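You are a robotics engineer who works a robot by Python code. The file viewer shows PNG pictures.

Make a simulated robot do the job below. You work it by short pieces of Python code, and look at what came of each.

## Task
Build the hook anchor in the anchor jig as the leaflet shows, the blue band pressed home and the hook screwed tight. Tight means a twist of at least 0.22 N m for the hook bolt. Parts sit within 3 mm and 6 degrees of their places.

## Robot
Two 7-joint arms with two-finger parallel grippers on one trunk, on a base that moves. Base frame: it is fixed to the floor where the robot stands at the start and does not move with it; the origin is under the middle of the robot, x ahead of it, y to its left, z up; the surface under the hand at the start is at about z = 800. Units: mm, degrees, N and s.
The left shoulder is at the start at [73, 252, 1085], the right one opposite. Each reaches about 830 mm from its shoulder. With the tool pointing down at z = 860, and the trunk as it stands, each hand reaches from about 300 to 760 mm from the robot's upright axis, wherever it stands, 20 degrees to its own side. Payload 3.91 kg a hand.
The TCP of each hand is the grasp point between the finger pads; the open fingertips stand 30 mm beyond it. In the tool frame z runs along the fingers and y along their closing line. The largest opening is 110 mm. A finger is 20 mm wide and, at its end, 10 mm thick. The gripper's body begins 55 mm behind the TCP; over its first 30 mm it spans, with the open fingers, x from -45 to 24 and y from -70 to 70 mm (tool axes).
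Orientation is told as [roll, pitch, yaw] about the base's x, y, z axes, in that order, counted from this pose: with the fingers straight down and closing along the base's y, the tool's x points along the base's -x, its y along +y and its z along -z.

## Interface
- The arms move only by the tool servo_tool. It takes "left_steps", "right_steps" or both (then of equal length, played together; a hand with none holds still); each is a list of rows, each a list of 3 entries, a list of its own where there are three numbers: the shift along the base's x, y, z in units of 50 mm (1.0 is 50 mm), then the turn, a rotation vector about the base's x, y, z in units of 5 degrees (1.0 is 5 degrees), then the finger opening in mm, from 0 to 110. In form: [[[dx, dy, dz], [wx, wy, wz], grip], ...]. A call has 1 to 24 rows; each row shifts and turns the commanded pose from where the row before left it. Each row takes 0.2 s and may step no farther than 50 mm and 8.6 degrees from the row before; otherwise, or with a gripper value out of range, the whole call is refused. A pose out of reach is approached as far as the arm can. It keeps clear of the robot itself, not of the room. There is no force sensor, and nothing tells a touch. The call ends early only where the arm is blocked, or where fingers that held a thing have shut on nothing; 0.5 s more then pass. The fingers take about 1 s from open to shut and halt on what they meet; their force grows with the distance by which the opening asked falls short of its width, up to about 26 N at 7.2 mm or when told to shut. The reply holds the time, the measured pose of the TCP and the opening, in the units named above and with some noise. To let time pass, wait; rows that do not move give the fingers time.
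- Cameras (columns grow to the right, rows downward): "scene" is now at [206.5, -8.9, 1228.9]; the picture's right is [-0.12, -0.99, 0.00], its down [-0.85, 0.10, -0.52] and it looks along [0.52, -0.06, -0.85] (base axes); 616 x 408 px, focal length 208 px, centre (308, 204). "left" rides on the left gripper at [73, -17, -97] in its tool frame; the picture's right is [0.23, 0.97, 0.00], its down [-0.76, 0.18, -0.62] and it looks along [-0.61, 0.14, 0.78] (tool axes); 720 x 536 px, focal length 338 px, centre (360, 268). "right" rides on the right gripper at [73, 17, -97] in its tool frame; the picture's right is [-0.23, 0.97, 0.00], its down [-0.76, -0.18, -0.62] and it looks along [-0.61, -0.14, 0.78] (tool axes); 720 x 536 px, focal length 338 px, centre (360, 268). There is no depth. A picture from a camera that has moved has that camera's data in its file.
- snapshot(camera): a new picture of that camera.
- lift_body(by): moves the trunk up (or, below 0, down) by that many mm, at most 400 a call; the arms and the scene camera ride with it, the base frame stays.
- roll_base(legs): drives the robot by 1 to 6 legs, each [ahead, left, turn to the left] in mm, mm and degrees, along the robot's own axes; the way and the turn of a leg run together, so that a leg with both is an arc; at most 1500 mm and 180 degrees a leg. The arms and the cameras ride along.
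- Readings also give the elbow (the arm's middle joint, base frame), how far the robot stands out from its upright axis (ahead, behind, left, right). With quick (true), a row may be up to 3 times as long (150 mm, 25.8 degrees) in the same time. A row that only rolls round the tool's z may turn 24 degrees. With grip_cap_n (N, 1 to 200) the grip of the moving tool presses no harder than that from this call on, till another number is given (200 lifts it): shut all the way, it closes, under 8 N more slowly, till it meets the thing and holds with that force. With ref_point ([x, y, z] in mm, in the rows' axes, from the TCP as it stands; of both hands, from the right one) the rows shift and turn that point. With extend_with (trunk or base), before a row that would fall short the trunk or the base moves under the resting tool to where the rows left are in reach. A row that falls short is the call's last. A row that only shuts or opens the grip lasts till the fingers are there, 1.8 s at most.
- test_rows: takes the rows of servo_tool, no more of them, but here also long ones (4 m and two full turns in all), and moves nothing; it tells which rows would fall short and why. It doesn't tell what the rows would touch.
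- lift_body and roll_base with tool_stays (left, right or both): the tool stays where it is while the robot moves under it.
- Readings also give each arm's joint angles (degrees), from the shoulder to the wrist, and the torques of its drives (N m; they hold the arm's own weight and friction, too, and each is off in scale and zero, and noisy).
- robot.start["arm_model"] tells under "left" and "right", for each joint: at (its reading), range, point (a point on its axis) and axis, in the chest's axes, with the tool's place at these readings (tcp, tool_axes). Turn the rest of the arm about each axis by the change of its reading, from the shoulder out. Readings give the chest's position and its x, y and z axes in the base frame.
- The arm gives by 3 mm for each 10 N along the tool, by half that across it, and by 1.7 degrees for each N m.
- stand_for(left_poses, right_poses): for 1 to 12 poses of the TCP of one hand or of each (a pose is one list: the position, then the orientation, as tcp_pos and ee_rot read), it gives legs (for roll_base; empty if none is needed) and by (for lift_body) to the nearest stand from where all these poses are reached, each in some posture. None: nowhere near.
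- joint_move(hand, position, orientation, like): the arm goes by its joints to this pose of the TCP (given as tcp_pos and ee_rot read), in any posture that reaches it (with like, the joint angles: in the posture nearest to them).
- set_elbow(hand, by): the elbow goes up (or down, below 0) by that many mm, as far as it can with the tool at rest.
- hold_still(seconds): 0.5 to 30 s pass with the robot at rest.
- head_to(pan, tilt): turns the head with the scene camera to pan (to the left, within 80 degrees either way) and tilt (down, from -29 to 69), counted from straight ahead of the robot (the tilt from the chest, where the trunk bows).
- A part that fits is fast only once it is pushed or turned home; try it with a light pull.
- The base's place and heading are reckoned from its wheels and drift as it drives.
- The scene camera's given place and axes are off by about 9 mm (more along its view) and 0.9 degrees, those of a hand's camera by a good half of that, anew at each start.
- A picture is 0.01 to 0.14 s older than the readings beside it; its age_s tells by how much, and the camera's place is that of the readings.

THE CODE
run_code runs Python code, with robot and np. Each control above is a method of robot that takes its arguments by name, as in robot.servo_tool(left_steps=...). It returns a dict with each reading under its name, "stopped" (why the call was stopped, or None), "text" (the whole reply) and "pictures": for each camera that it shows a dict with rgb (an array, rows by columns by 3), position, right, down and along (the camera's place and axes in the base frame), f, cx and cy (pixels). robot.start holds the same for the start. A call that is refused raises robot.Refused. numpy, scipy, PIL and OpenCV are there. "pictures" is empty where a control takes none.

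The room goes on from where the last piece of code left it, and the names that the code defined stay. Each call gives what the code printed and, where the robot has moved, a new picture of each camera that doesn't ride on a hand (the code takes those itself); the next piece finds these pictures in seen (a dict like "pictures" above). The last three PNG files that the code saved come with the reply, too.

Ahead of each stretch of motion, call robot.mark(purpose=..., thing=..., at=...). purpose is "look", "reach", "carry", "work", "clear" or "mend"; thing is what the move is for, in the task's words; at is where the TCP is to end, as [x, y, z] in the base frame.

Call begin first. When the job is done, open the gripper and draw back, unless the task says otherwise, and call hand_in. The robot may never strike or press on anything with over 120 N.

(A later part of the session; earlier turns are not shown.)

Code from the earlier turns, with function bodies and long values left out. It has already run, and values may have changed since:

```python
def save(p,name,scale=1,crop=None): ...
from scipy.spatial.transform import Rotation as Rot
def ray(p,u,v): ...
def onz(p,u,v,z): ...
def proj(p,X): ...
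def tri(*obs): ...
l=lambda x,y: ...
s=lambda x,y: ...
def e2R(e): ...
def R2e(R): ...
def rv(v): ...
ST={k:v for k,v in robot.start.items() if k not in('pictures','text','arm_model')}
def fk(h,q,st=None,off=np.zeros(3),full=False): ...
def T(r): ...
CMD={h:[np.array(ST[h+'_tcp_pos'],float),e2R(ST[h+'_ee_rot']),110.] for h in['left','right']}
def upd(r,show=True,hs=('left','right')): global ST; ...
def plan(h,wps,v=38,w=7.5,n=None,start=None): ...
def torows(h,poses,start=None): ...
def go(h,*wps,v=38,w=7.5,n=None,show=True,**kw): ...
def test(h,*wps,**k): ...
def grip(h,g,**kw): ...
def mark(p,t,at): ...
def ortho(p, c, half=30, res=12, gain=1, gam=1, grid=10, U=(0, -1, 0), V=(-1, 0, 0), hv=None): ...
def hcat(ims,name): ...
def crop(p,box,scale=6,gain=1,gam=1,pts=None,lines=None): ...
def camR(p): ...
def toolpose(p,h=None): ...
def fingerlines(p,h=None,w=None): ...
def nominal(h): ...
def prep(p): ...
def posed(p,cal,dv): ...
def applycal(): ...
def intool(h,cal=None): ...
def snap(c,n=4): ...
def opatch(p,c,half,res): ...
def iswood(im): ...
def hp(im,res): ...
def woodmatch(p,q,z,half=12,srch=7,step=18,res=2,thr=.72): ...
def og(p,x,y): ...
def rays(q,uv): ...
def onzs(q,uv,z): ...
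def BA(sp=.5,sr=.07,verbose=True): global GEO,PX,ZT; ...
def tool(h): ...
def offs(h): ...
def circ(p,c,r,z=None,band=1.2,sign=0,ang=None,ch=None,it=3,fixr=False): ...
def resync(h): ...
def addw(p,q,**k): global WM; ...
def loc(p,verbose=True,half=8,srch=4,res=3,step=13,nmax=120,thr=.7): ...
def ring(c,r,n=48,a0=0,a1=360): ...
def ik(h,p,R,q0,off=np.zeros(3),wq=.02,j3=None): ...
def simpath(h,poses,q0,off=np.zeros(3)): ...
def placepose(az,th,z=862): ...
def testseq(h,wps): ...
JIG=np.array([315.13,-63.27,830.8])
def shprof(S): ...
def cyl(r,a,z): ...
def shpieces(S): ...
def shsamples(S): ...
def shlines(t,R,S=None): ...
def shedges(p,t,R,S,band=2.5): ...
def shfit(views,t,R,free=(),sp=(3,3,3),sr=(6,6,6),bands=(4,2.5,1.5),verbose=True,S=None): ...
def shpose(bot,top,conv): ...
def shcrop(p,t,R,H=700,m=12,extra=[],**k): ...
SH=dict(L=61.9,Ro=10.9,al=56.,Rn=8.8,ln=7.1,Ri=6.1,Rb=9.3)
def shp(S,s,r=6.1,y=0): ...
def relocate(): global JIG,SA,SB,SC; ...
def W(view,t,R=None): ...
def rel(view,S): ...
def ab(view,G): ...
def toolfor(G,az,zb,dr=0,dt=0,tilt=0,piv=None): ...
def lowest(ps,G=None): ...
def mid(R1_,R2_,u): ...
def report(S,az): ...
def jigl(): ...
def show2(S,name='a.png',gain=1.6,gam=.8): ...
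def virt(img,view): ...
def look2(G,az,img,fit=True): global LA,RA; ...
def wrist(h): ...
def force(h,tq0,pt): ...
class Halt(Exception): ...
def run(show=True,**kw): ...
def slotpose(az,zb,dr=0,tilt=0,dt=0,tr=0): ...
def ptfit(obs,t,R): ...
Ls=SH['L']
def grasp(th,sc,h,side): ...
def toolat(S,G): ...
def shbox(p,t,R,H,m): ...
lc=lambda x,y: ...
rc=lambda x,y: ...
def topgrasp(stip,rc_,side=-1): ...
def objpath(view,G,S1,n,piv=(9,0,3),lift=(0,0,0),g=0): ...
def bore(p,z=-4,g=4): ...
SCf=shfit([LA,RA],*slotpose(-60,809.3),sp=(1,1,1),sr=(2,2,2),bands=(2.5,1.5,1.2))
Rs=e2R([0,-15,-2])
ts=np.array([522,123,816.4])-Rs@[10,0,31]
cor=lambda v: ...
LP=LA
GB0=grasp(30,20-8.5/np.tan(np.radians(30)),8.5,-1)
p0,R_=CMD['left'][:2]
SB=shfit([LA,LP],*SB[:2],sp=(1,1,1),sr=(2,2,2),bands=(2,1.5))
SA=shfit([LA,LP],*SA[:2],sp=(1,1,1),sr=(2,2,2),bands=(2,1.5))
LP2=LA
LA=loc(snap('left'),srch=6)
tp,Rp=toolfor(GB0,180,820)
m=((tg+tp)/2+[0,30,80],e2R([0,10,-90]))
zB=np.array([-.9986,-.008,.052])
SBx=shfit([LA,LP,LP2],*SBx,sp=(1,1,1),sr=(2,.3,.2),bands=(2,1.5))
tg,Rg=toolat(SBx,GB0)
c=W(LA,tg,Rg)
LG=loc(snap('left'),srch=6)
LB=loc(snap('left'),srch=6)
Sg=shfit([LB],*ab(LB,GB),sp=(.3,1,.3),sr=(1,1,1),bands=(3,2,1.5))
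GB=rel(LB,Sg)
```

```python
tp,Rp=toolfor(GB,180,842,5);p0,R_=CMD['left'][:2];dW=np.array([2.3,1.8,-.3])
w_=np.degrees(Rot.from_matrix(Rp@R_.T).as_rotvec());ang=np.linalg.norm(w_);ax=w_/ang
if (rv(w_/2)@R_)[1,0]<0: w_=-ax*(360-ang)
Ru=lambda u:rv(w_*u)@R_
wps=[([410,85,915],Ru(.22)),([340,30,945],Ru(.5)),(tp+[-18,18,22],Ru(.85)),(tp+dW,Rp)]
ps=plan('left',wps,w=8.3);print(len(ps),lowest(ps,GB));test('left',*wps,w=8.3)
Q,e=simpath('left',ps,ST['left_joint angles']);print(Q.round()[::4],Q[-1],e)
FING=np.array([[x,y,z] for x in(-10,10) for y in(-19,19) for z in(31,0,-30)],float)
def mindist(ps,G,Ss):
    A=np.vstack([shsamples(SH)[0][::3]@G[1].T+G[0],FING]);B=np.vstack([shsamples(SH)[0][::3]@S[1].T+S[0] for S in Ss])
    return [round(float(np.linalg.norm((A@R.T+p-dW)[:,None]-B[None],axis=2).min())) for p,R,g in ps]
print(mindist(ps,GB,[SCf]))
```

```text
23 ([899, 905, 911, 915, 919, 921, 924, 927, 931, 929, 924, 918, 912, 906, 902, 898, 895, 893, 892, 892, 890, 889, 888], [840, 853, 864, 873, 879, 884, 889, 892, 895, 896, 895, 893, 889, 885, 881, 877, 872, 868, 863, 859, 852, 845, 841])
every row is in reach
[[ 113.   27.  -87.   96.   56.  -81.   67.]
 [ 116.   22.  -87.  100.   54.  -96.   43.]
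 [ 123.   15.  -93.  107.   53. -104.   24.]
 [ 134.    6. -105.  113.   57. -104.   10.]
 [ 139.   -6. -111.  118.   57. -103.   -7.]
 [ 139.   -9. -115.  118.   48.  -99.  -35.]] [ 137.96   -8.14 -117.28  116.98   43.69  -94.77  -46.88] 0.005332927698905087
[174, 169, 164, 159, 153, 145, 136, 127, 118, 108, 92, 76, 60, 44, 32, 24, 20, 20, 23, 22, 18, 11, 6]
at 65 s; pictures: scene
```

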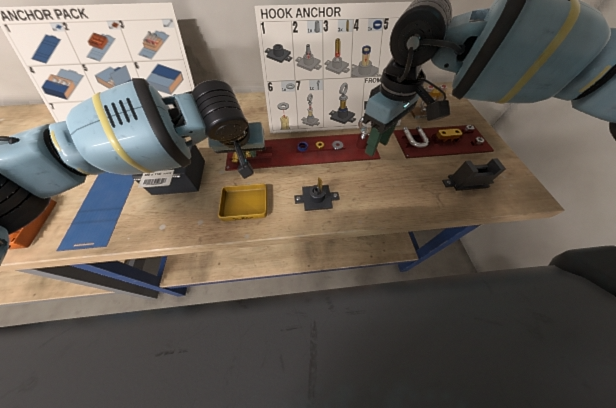

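```python
wps=[([410,85,915],Ru(.22)),([335,35,945],Ru(.5)),(tp+[-24,22,24],Ru(.87)),(tp+dW,Rp)]
run(left=plan('left',wps,w=8.3))
S12=look2(GB,180,LB);show2(S12,gain=1.3)
print(circ(LA,JIG,20,band=1,sign=-1,ang=np.arange(160,230,3),fixr=True)[0]-JIG)
```

```text
t 69.7 stopped None chest [-112.3, -1.1, 1095.4]
left [281.3, -61.1, 905.5] [-1.0, 60.7, 178.2] w 16.7 | cmd [283.25 -60.69 904.93] [ -0.67  60.45 178.84] 
   q [140.5, -9.6, -118.8, 117.2, 45.2, -92.9, -44.8] tq [15.26, 3.7, 7.18, -2.28, -0.53, -0.53, -0.16]
bottom off (radial, tangential, z) [ 5.71 -2.17 11.43] rot (about r,t,z) [-0.02  0.25 -0.42]
n [42, 22] res 0.24 t [309.28 -60.16 842.23] axis [0.008, -0.009, 1.0] convex [-1.0, -0.004, 0.008] dx [ 0.33 -0.15  0.03 -0.51 -0.7   0.64] sd [0.08 0.13 0.2  0.22 0.16 1.21]
bottom off (radial, tangential, z) [ 6.46 -2.61 11.49] rot (about r,t,z) [-0.53 -0.45  0.22]
[ 0.13 -0.11  0.  ]
at 70 s; pictures: scene, a.png
```

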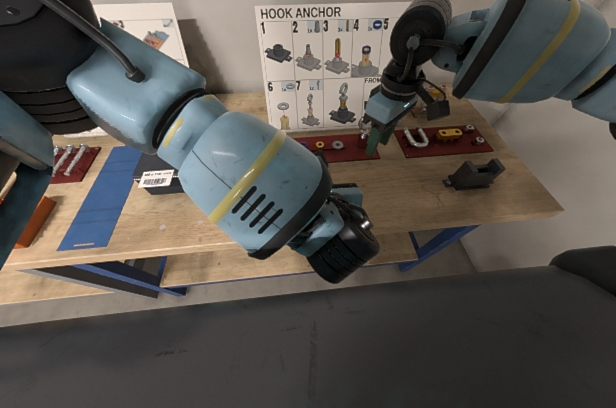

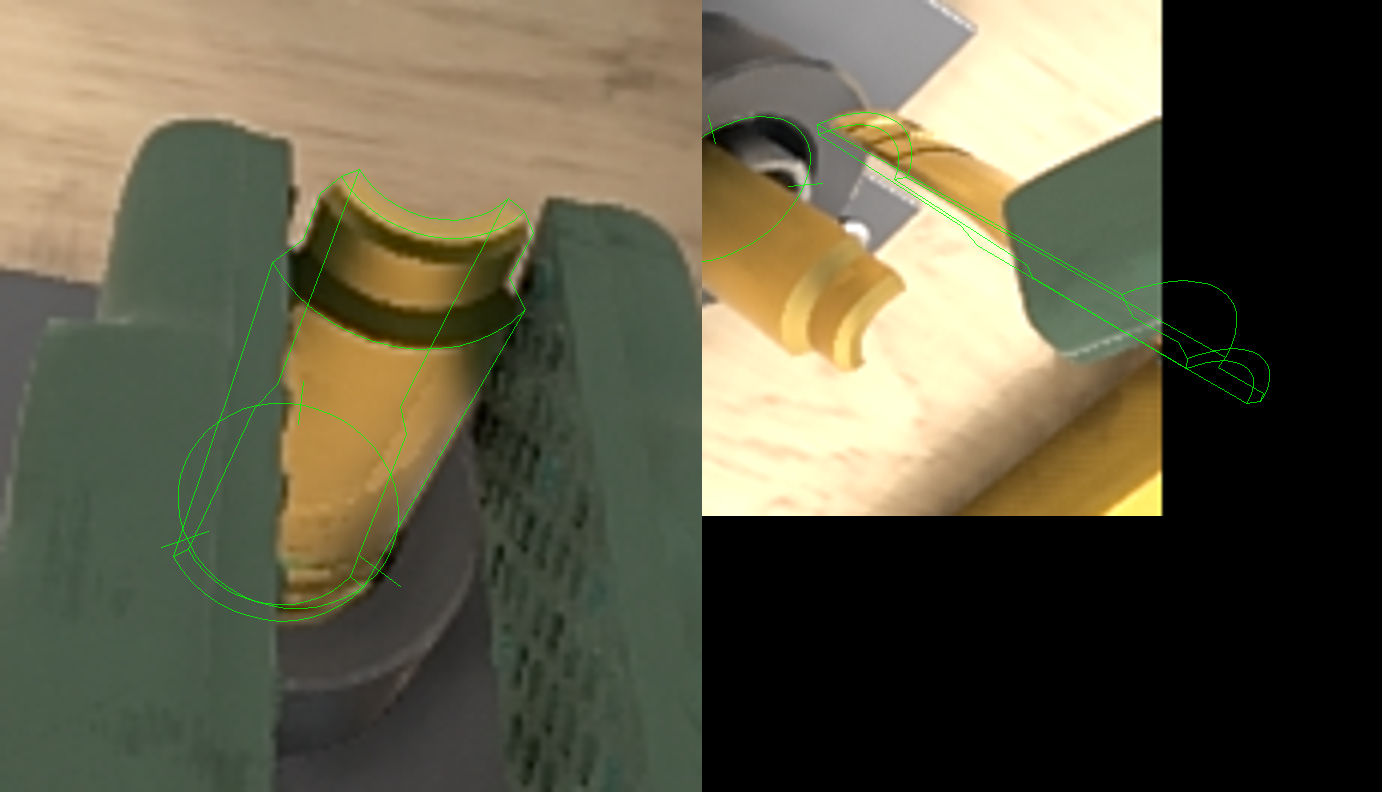

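```python
GB=rel(LA,S12)
go('left',W(LA,*toolfor(GB,180,836,2.5)),W(LA,*toolfor(GB,180,833,.1)),n=5)
S12=look2(GB,180,LB);show2(S12,gain=1.3)
```

```text
t 71.1 stopped None chest [-112.2, -1.1, 1095.4]
left [288.3, -63.5, 896.2] [0.2, 61.0, 179.4] w 16.7 | cmd [289.12 -62.64 895.46] [  0.41  60.91 179.57] 
   q [139.2, -10.2, -120.2, 115.5, 43.6, -92.2, -44.2] tq [15.41, 3.16, 6.68, -1.92, -0.63, -0.55, -0.08]
bottom off (radial, tangential, z) [-0.07  0.76  1.49] rot (about r,t,z) [ 0.05 -0.2   0.43]
n [41, 30] res 0.24 t [315.38 -63.11 832.53] axis [0.007, -0.004, 1.0] convex [-1.0, -0.018, 0.007] dx [ 0.3  -0.14  0.27 -0.28 -0.22  0.57] sd [0.07 0.13 0.11 0.23 0.16 1.11]
bottom off (radial, tangential, z) [0.36 0.47 1.78] rot (about r,t,z) [-0.23 -0.41  1.  ]
at 71 s; pictures: scene, a.png
```

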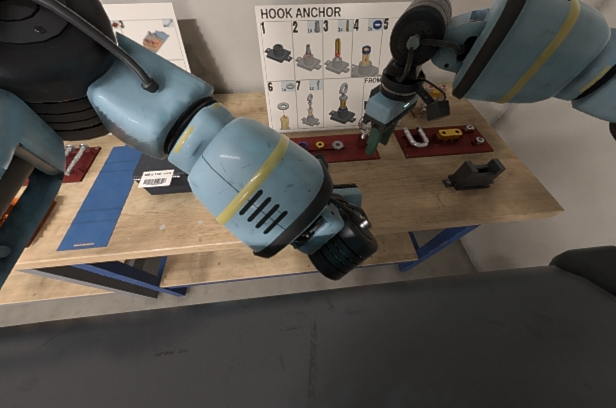

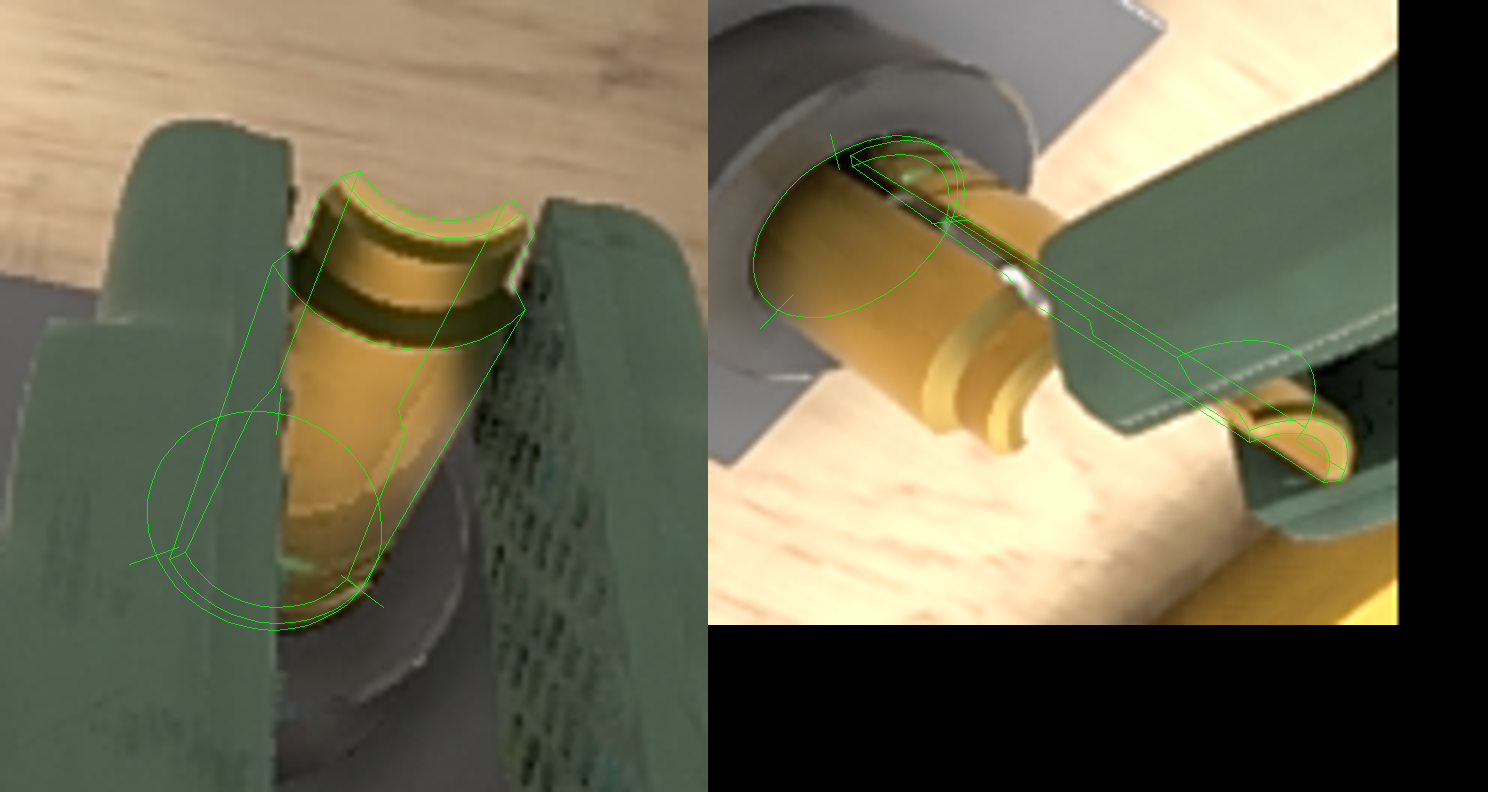

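```python
GB=rel(LA,S12)
def insert(G,az,zs,dr=.2,dt=.1,tilt=.3,k=.7,fmax=2.5):
    global LA
    tq0=np.array(ST['left_joint torques'])
    for z in zs:
        tt,Rt=toolfor(G,az,JIG[2]+z,dr,dt,tilt);c=W(LA,tt,Rt);p=c[0].copy();p[:2]=CMD['left'][0][:2]+k*(p[:2]-CMD['left'][0][:2])
        go('left',(p,mid(CMD['left'][1],c[1],k)),n=4,show=False)
        LA=loc(snap('left',3),srch=6,verbose=False);report(ab(LA,G),az);F=force('left',tq0,JIG);print('   F',F,'w',ST['left_gripper_width'],wrist('left'))
        if np.linalg.norm(F)>fmax and abs(wrist('left')-tq0[4:]).max()>.3: break
insert(GB,180,[-2.5,-7,-11])
S12=look2(GB,180,LB);show2(ab(LA,GB),gain=1.3)
```

```text
bottom off (radial, tangential, z) [-0.27  0.19 -2.54] rot (about r,t,z) [-0.3   0.05  0.16]
   F [ 0.09  0.04 -0.09] w 16.7 [-0.65 -0.51 -0.12]
bottom off (radial, tangential, z) [ 0.64  0.26 -6.15] rot (about r,t,z) [0.04 0.24 0.25]
   F [ 2.18  0.69 -0.13] w 16.7 [-0.55 -0.19 -0.13]
bottom off (radial, tangential, z) [  0.28   0.7  -11.39] rot (about r,t,z) [0.13 0.09 0.17]
   F [ 0.9   0.13 -0.35] w 16.7 [-0.63 -0.47 -0.12]
bottom off (radial, tangential, z) [  0.28   0.7  -11.39] rot (about r,t,z) [0.13 0.09 0.17]
n [40, 21] res 0.26 t [315.83 -63.79 820.25] axis [-0.015, 0.009, 1.0] convex [-1.0, 0.015, -0.015] dx [ 0.11 -0.07  0.7   0.4   0.79 -1.06] sd [0.09 0.13 0.19 0.27 0.23 0.91]
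bottom off (radial, tangential, z) [ -0.09   0.85 -10.7 ] rot (about r,t,z) [ 0.53  0.88 -0.89]
at 74 s; pictures: scene, a.png
```

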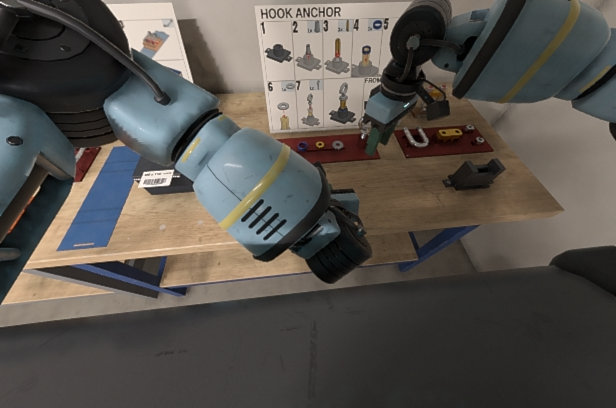

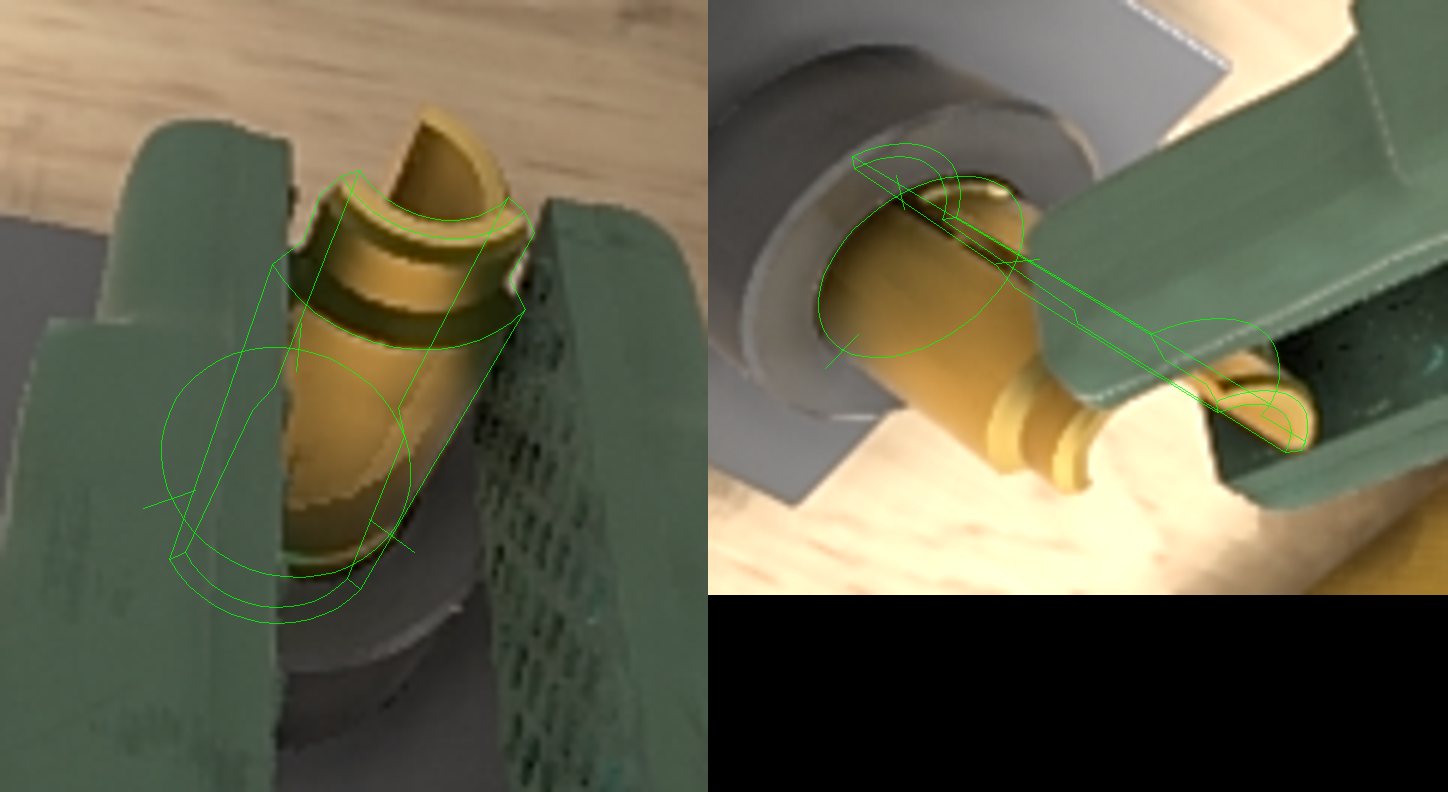

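```python
mark('clear','brass shell',CMD['left'][0])
grip('left',34)
LA=loc(snap('left'),srch=6,verbose=False);RA=loc(snap('right'),srch=5,verbose=False)
SBf=shfit([LA,RA],*slotpose(180,810.8),sp=(1,1,1),sr=(2,2,2),bands=(2,1.5,1.2));report(SBf,180);show2(slotpose(180,810.8),gain=1.3)
```

```text
t 74.7 stopped None chest [-112.3, -1.2, 1095.4]
left [287.1, -63.4, 881.7] [0.9, 61.4, 178.8] w 33.8 | cmd [288.45 -61.48 881.52] [  1.1   61.63 179.18] 
   q [137.7, -10.6, -122.2, 115.5, 40.9, -91.8, -42.9] tq [15.39, 2.92, 6.78, -1.78, -0.49, -0.66, -0.05]
n [36, 2] res 0.20 t [315.1  -62.76 811.16] axis [0.007, -0.009, 1.0] convex [-1.0, -0.014, 0.007] dx [ 0.4   0.36  0.41 -0.49 -0.39  0.79] sd [0.62 0.24 0.22 0.65 1.42 1.11]
bottom off (radial, tangential, z) [  0.64   0.09 -19.59] rot (about r,t,z) [-0.49 -0.39  0.79]
at 75 s; pictures: scene, a.png
```

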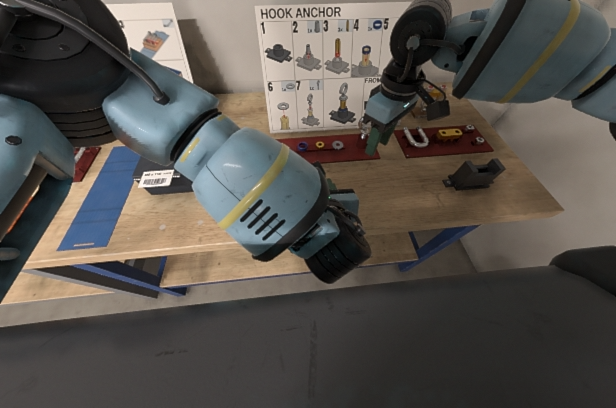

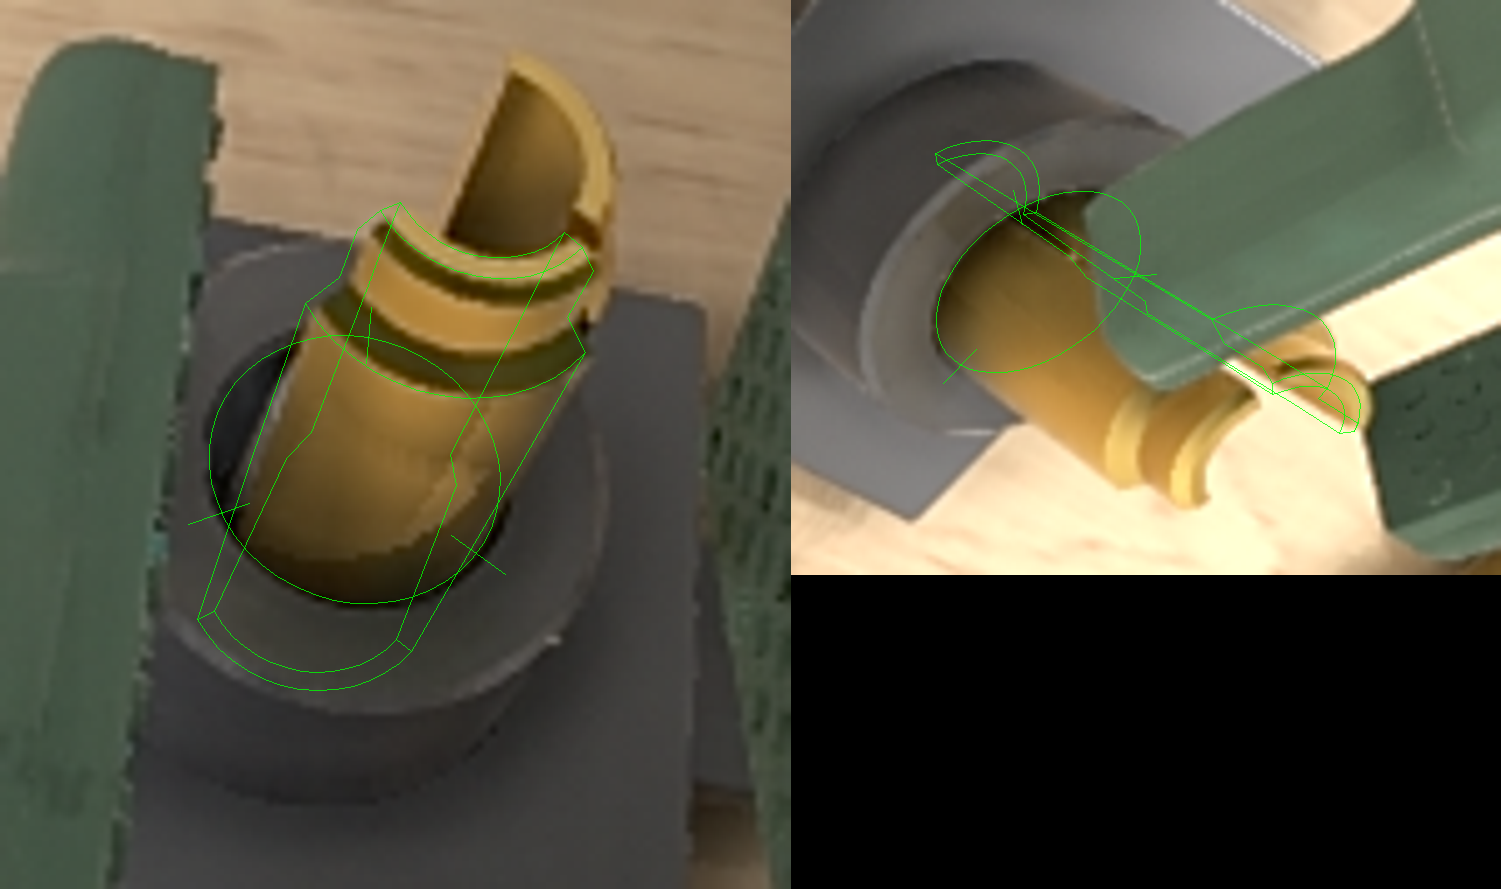

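```python
GA0=grasp(30,18.3-7.5/np.tan(np.radians(30)),7.5,-1);tg,Rg=toolat(SA,GA0);print(tg,R2e(Rg))
p0,R_=CMD['left'][:2]
w_=np.degrees(Rot.from_matrix(Rg@R_.T).as_rotvec());ang=np.linalg.norm(w_);ax=w_/ang
if (rv(w_/2)@R_)[1,0]<0: w_=-ax*(360-ang)
Ru=lambda u:rv(w_*u)@R_
wps=[(p0+[-14,0,22],Ru(.02),34),(p0+[-10,20,50],Ru(.14),34),([335,45,945],Ru(.5),30),([415,120,905],Ru(.85),27),(tg+dW+[0,0,14],Rg,26)]
ps=plan('left',wps,w=8.3,v=25);print(len(ps),np.linalg.norm(w_),lowest(ps));test('left',*wps,w=8.3,v=25)
mark('reach','brass shell',tg)
run(left=ps)
LA=loc(snap('left'),srch=6);print('err',LA['tool'][0]-tg);LP3=LA
SA=shfit([LA,LP,LP2],*SA[:2],sp=(1,1,1),sr=(2,.3,.2),bands=(2,1.5));tg,Rg=toolat(SA,GA0)
go('left',(*W(LA,tg,Rg),26),n=3)
LA=loc(snap('left'),srch=6);print('err',LA['tool'][0]-tg)
crop(LA,(250,130,500,340),4,gain=1.3,lines=fingerlines(LA)+shlines(*SA[:2])).save('a.png')
RA=loc(snap('right'),srch=5,verbose=False);crop(RA,(560,100,700,220),6,gain=1.2).save('b.png')
```

```text
[445.33 148.41 842.87] [ -0.39 -26.89  -6.58]
23 176.31955385469948 ([874, 886, 893, 897, 897, 899, 901, 904, 908, 913, 919, 925, 931, 936, 933, 930, 927, 924, 921, 917, 909, 898, 892], [])
every row is in reach
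t 79.8 stopped None chest [-112.7, -0.5, 1092.8]
left [445.4, 148.4, 857.6] [-0.4, -26.8, -6.8] w 27.8 | cmd [447.63 150.21 856.57] [ -0.39 -26.89  -6.58] 
   q [111.0, 34.9, -86.2, 97.1, 59.3, -74.1, 58.5] tq [19.81, 1.3, 9.08, 0.72, -0.38, 0.28, -0.1]
loc n 44 dv [-2.4   0.23 -0.12  0.02  0.05 -0.01] res px 0.18 tool [444.58 148.95 856.68] [ -0.39 -26.71  -6.73]
err [-0.75  0.54 13.81]
n [88, 86, 52] res 0.19 t [506.54 140.84 809.16] axis [-0.992, 0.119, 0.053] convex [0.053, -0.0, 0.999] dx [ 0.07 -0.08  0.03 -0.06 -0.1   0.01] sd [0.06 0.03 0.06 0.08 0.09 0.17]
t 80.9 stopped None chest [-111.6, 0.5, 1096.9]
left [447.3, 147.7, 843.4] [-0.1, -27.2, -6.9] w 27.8 | cmd [448.31 149.63 842.79] [ -0.4  -27.16  -6.47] 
   q [110.1, 34.6, -87.9, 96.5, 57.6, -72.0, 59.3] tq [19.55, 0.53, 8.93, 0.38, -0.38, 0.32, -0.07]
loc n 52 dv [-2.42 -1.04 -0.84 -0.01  0.09 -0.08] res px 0.34 tool [445.05 147.91 842.51] [ -0.1  -27.22  -6.85]
err [-0.21 -0.47 -0.39]
at 81 s; pictures: scene, a.png, b.png
```

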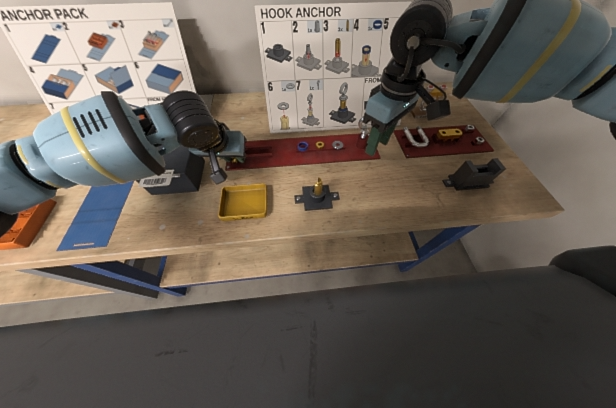

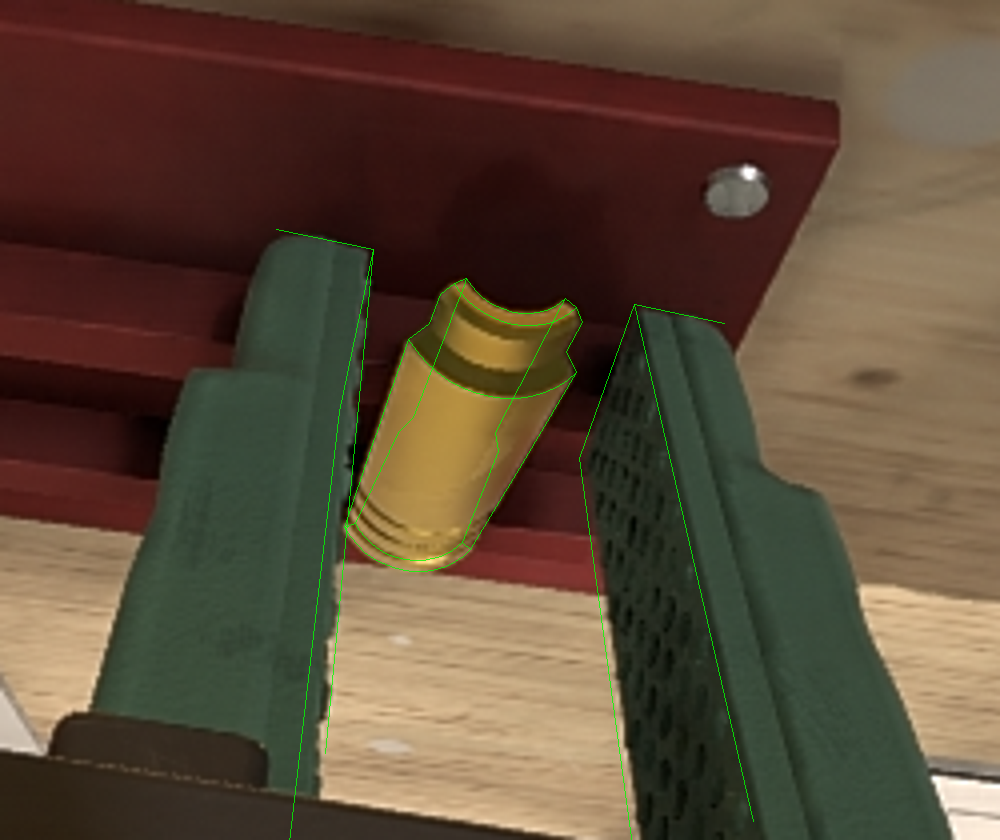

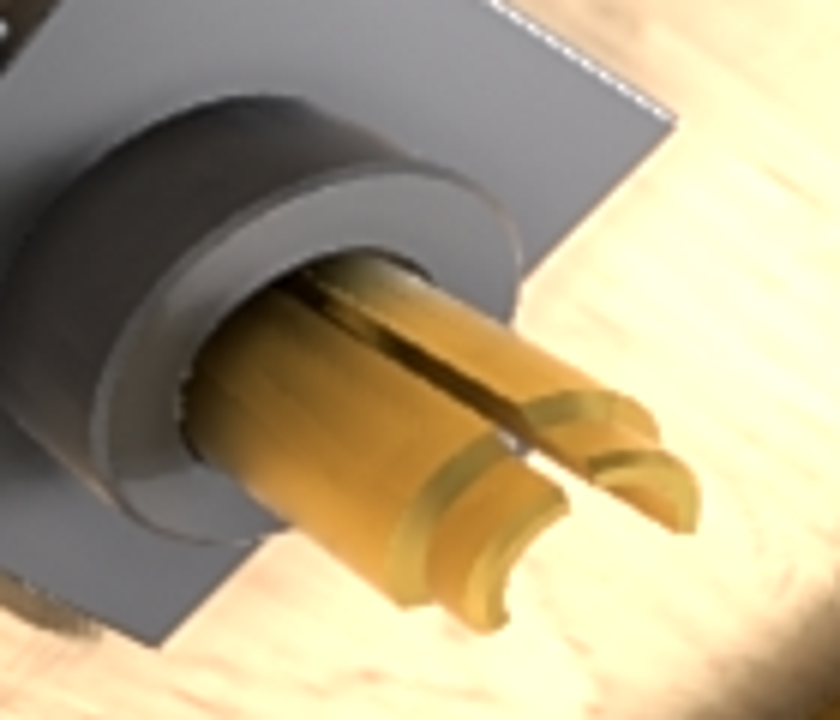

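```python
c=CMD['left'][:2]
run(left=[(*c,0),(*c,0),(*c,0)],grip_cap_n=14)
LG=loc(snap('left'),srch=6)
Sg=shfit([LG],*SA[:2],sp=(.3,2,.3),sr=(3,.5,1),bands=(3,2,1.5));GA=rel(LG,Sg)
mark('carry','brass shell',toolfor(GA,60,820)[0])
go('left',(c[0]+[0,0,5],),(c[0]+[-3,-1,20],),n=4)
LB=loc(snap('left'),srch=6)
Sg=shfit([LB],*ab(LB,GA),sp=(.3,1,.3),sr=(1,1,1),bands=(3,2,1.5));GA=rel(LB,Sg);print(GA[0],GA0[0])
hcat([crop(LG,(300,170,450,300),5,gain=1.3),crop(LB,(300,170,450,300),5,gain=1.3,lines=shlines(*Sg[:2]))],'b.png')
tp,Rp=toolfor(GA,60,840,8);p0,R_=CMD['left'][:2]
wps=[(p0*.7+tp*.3+[0,0,42],mid(R_,Rp,.3)),(p0*.2+tp*.8+[0,0,28],mid(R_,Rp,.85)),(tp+dW,Rp)]
ps=plan('left',wps,w=8.3);print(len(ps),lowest(ps,GA),mindist(ps,GA,[SCf,SBf]));test('left',*wps,w=8.3)
```

```text
t 82.2 stopped None chest [-111.6, 0.5, 1096.8]
left [447.9, 147.3, 841.9] [-0.1, -27.2, -6.9] w 16.7 | cmd [448.31 149.63 842.79] [ -0.4  -27.16  -6.47] 
   q [110.0, 34.6, -87.9, 96.5, 57.5, -71.9, 59.4] tq [20.06, 1.21, 9.35, 0.7, -0.3, 0.3, -0.11]
loc n 53 dv [-3.03 -1.76  0.47 -0.14  0.03 -0.02] res px 0.20 tool [445.29 147.92 842.49] [ -0.2  -27.27  -6.78]
n [60] res 0.20 t [506.62 140.53 809.13] axis [-0.991, 0.121, 0.052] convex [0.053, -0.0, 0.999] dx [-0.04 -0.24 -0.11 -0.11 -0.02 -0.02] sd [0.18 0.1  0.29 0.19 0.23 0.79]
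t 83.4 stopped None chest [-111.6, 0.5, 1096.8]
left [443.7, 145.1, 864.8] [-0.2, -27.2, -6.9] w 16.7 | cmd [445.31 148.63 862.79] [ -0.4  -27.16  -6.47] 
   q [111.6, 35.0, -86.5, 98.0, 59.2, -74.3, 59.4] tq [20.77, 1.43, 9.48, 0.76, -0.33, 0.24, -0.03]
loc n 43 dv [-3.92 -2.79 -0.14  0.    0.02 -0.15] res px 0.20 tool [442.08 146.82 863.96] [ -0.25 -27.37  -6.82]
n [42] res 0.12 t [503.35 139.59 830.03] axis [-0.991, 0.119, 0.063] convex [0.063, -0.002, 0.998] dx [-0.26  0.14  0.01  0.16  0.7  -0.09] sd [0.18 0.13 0.28 0.29 0.21 0.79]
[-39.19   0.35  58.5 ] [-39.71   0.    58.08]
14 ([909, 927, 943, 953, 954, 948, 941, 935, 929, 923, 918, 911, 896, 888], [840, 852, 861, 864, 862, 859, 857, 855, 854, 854, 855, 854, 844, 839]) [208, 195, 177, 161, 144, 129, 115, 101, 88, 75, 63, 44, 19, 8]
every row is in reach
at 83 s; pictures: scene, b.png
```

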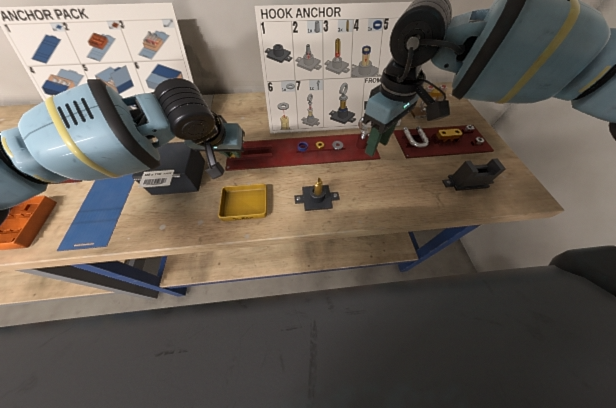

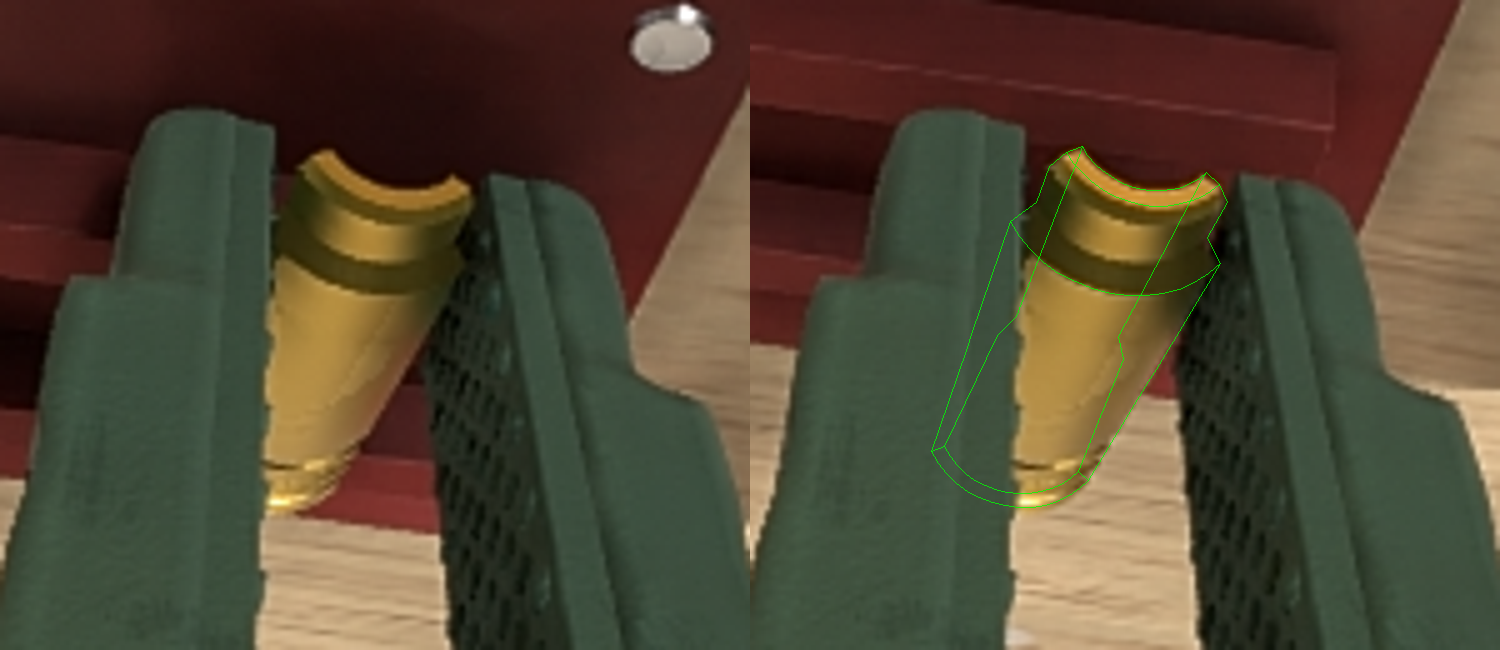

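```python
run(left=ps)
S13=look2(GA,60,LB);show2(ab(LA,GA),gain=1.3)
print(circ(LA,JIG,20,band=1,sign=-1,ang=np.arange(40,110,3),fixr=True)[0]-JIG)
```

```text
t 86.6 stopped None chest [-111.5, 0.5, 1096.5]
left [337.0, -30.2, 904.1] [-1.0, 59.1, 58.9] w 16.7 | cmd [337.27 -28.24 903.4 ] [-0.21 59.03 59.74] 
   q [96.4, 18.4, -64.8, 76.6, 118.5, -77.9, 108.9] tq [20.75, 0.03, 8.21, 3.0, 0.95, 0.44, -0.04]
bottom off (radial, tangential, z) [ 9.73 -0.74  9.16] rot (about r,t,z) [-0.22  0.03 -0.27]
n [42, 28] res 0.20 t [320.99 -54.57 840.86] axis [0.005, 0.007, 1.0] convex [0.552, 0.834, -0.009] dx [ 0.29 -0.3   0.82  0.26  0.46 -3.24] sd [0.08 0.08 0.09 0.2  0.17 0.83]
bottom off (radial, tangential, z) [ 9.74 -0.98  9.97] rot (about r,t,z) [ 0.04  0.49 -3.51]
[ 0.42 -0.27  0.  ]
at 87 s; pictures: scene, a.png
```

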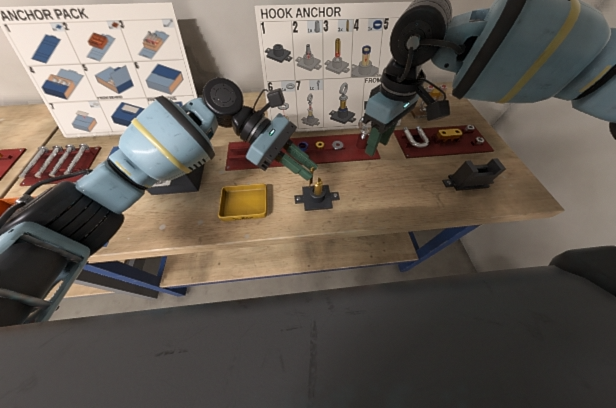

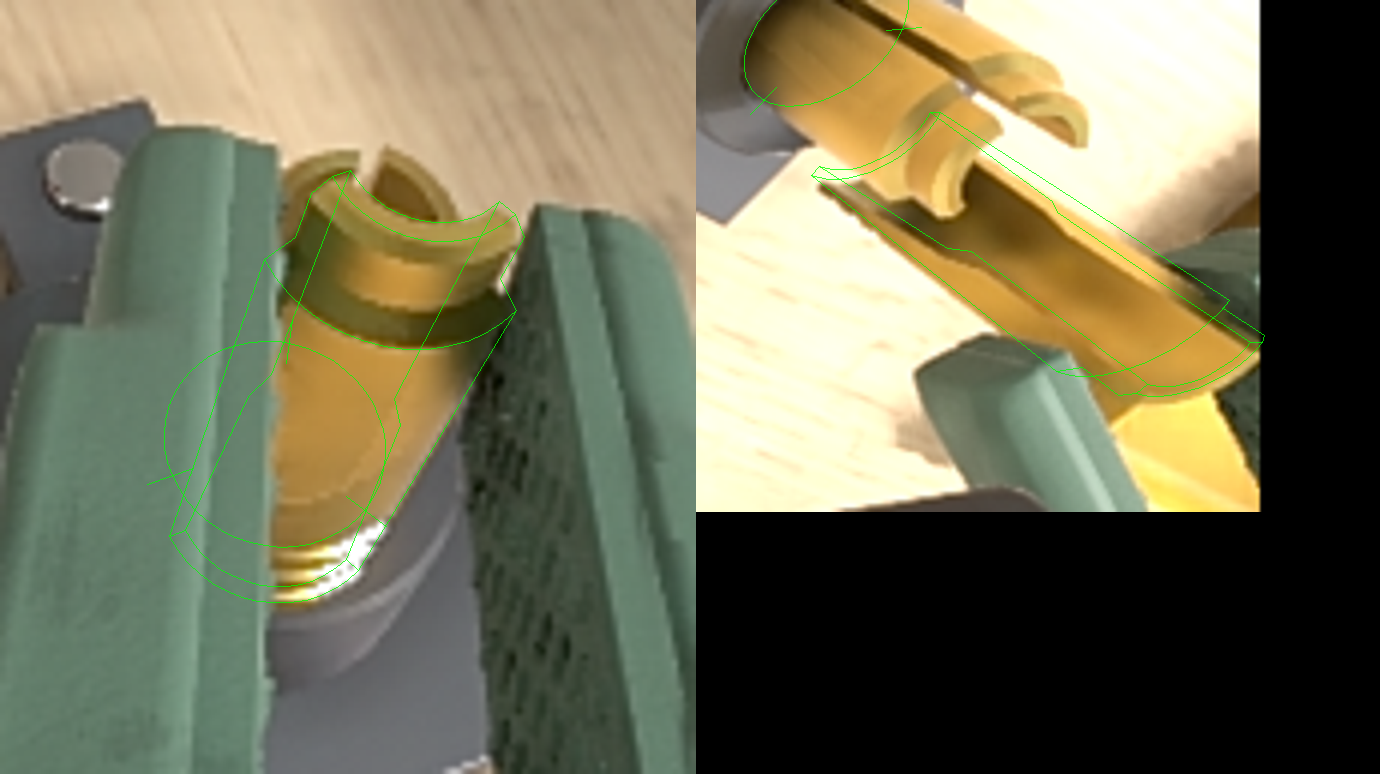

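```python
S=ab(LA,GA);GA=rel(LA,(S[0]+S[1]@[.5,-.4,.5],S[1]))
go('left',W(LA,*toolfor(GA,60,836,4,tilt=.5)),W(LA,*toolfor(GA,60,833.2,.4,tilt=.5)),n=6)
S13=look2(GA,60,LB,False);show2(ab(LA,GA),gain=1.3)
hcat([crop(LA,(320,180,420,310),7,gain=2,gam=.8,lines=[ring(JIG,20)]),crop(RA,(590,130,720,260),7,gain=1.1)],'b.png')
```

```text
t 88.1 stopped None chest [-111.5, 0.5, 1096.5]
left [330.1, -38.2, 895.1] [0.2, 59.3, 60.2] w 16.7 | cmd [331.76 -35.81 895.97] [ 0.22 59.49 60.39] 
   q [95.3, 18.0, -65.3, 77.6, 117.7, -76.3, 109.9] tq [20.73, 0.21, 8.38, 3.18, 0.93, 0.45, -0.08]
bottom off (radial, tangential, z) [-0.33  1.1   1.33] rot (about r,t,z) [0.33 0.2  0.22]
at 88 s; pictures: scene, a.png, b.png
```

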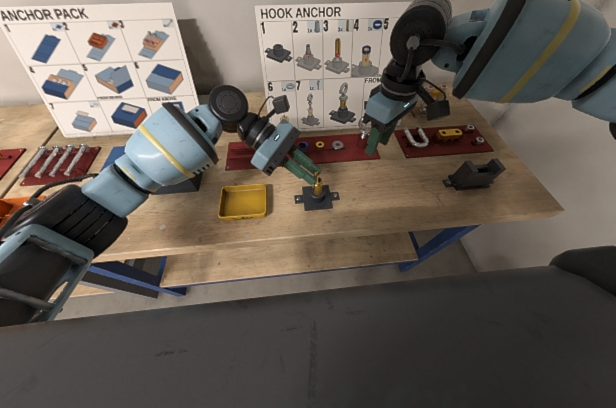

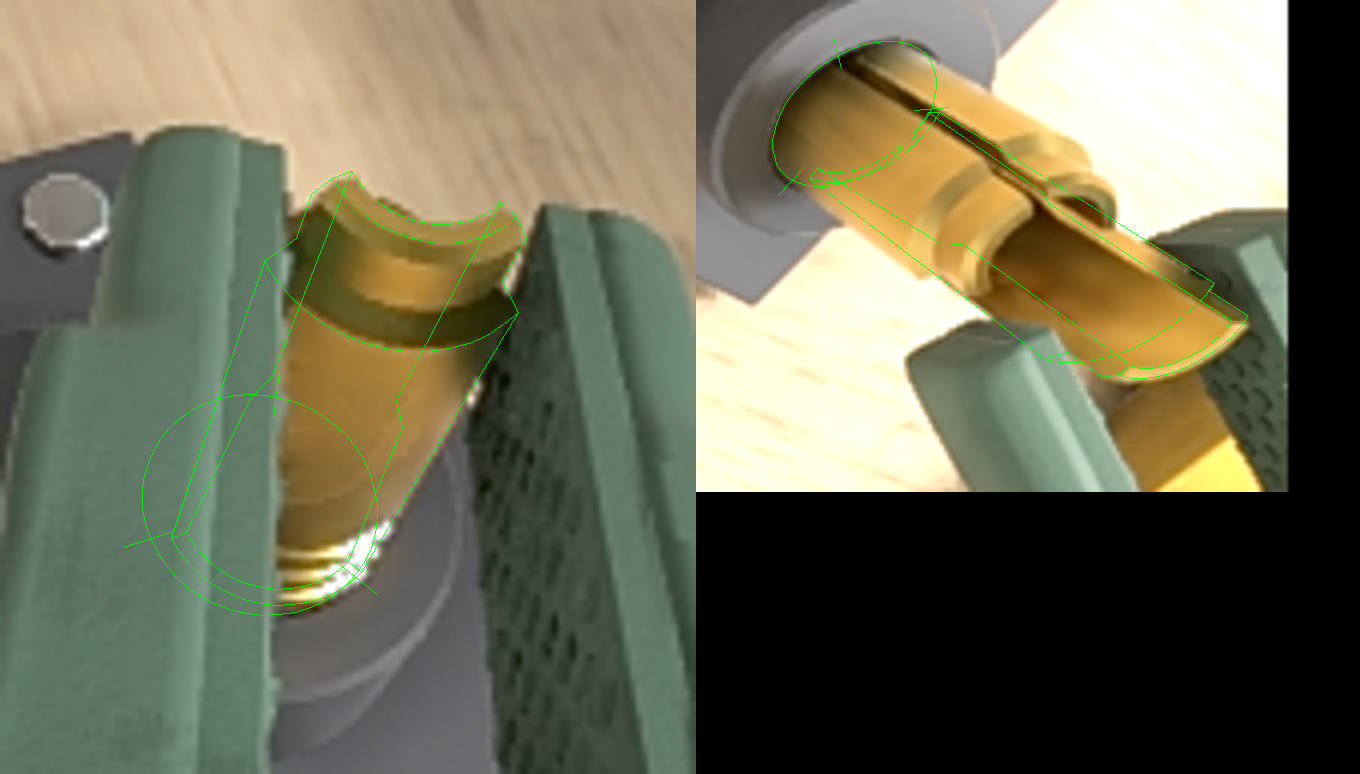

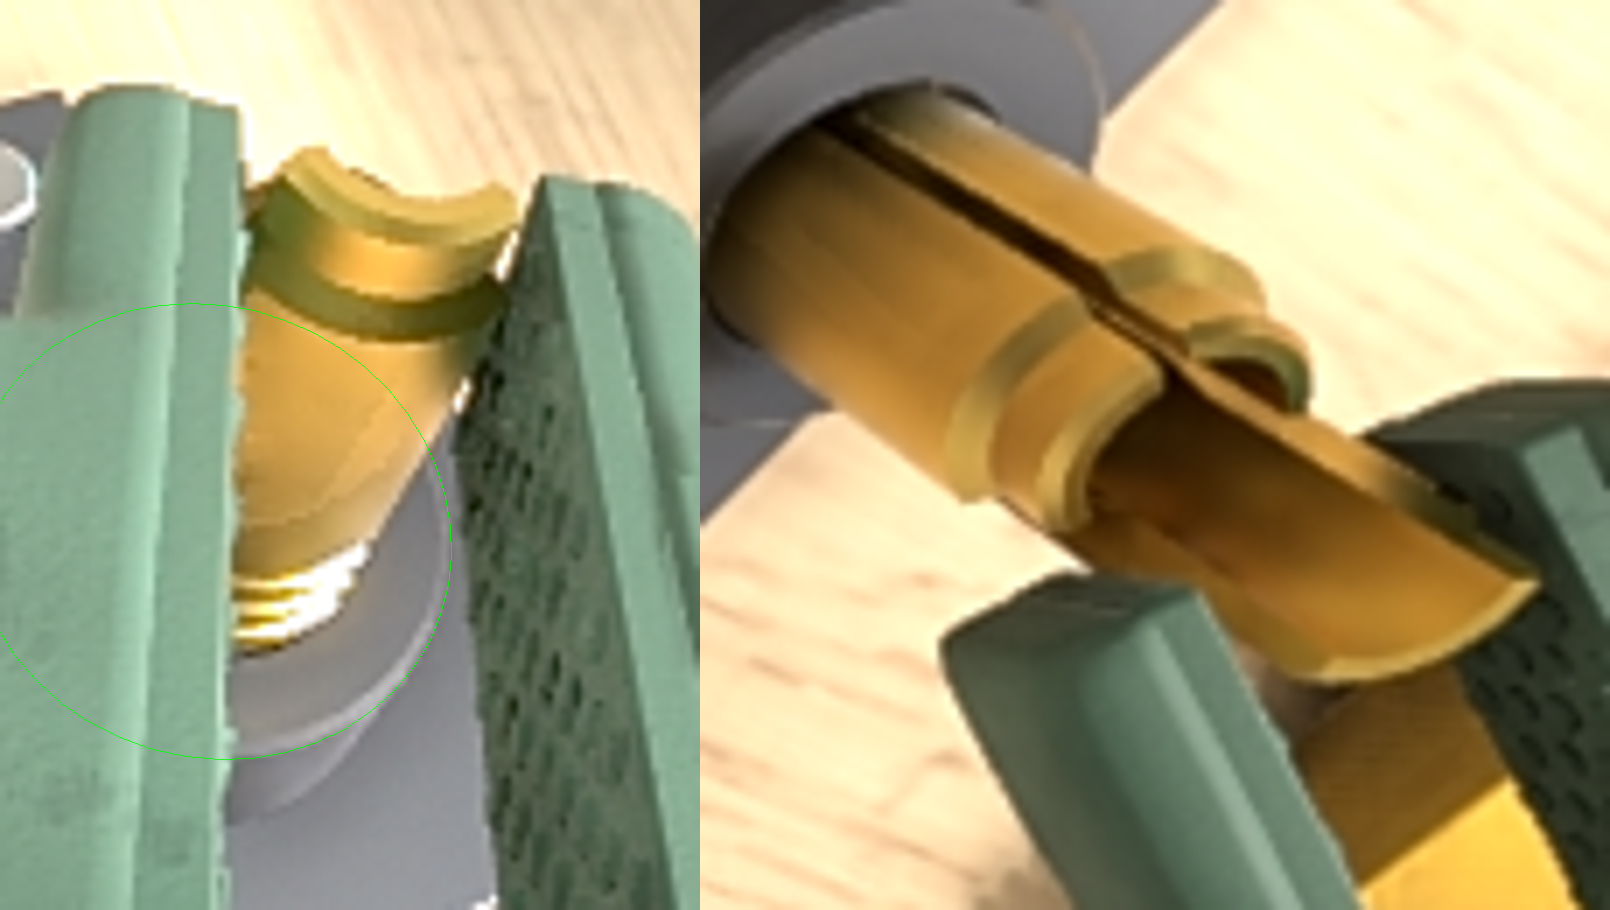

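```python
insert(GA,60,[-1.5,-6,-10.5],dr=.15,dt=.2,k=.6)
S13=look2(GA,60,LB,False);show2(ab(LA,GA),gain=1.3)
```

```text
bottom off (radial, tangential, z) [-0.64  0.99 -0.18] rot (about r,t,z) [0.12 0.68 0.19]
   F [ 0.05  0.02 -0.37] w 16.7 [ 1.03  0.45 -0.15]
bottom off (radial, tangential, z) [ 0.27 -0.28 -5.74] rot (about r,t,z) [-0.11  0.21 -0.38]
   F [-1.1  -0.13  1.11] w 16.7 [ 0.56  0.53 -0.16]
bottom off (radial, tangential, z) [  0.33  -0.14 -10.17] rot (about r,t,z) [-0.15  0.13  0.14]
   F [-0.16 -1.51  0.36] w 16.7 [ 0.74  0.21 -0.11]
bottom off (radial, tangential, z) [  0.33  -0.15 -10.16] rot (about r,t,z) [-0.15  0.12  0.14]
at 91 s; pictures: scene, a.png
```

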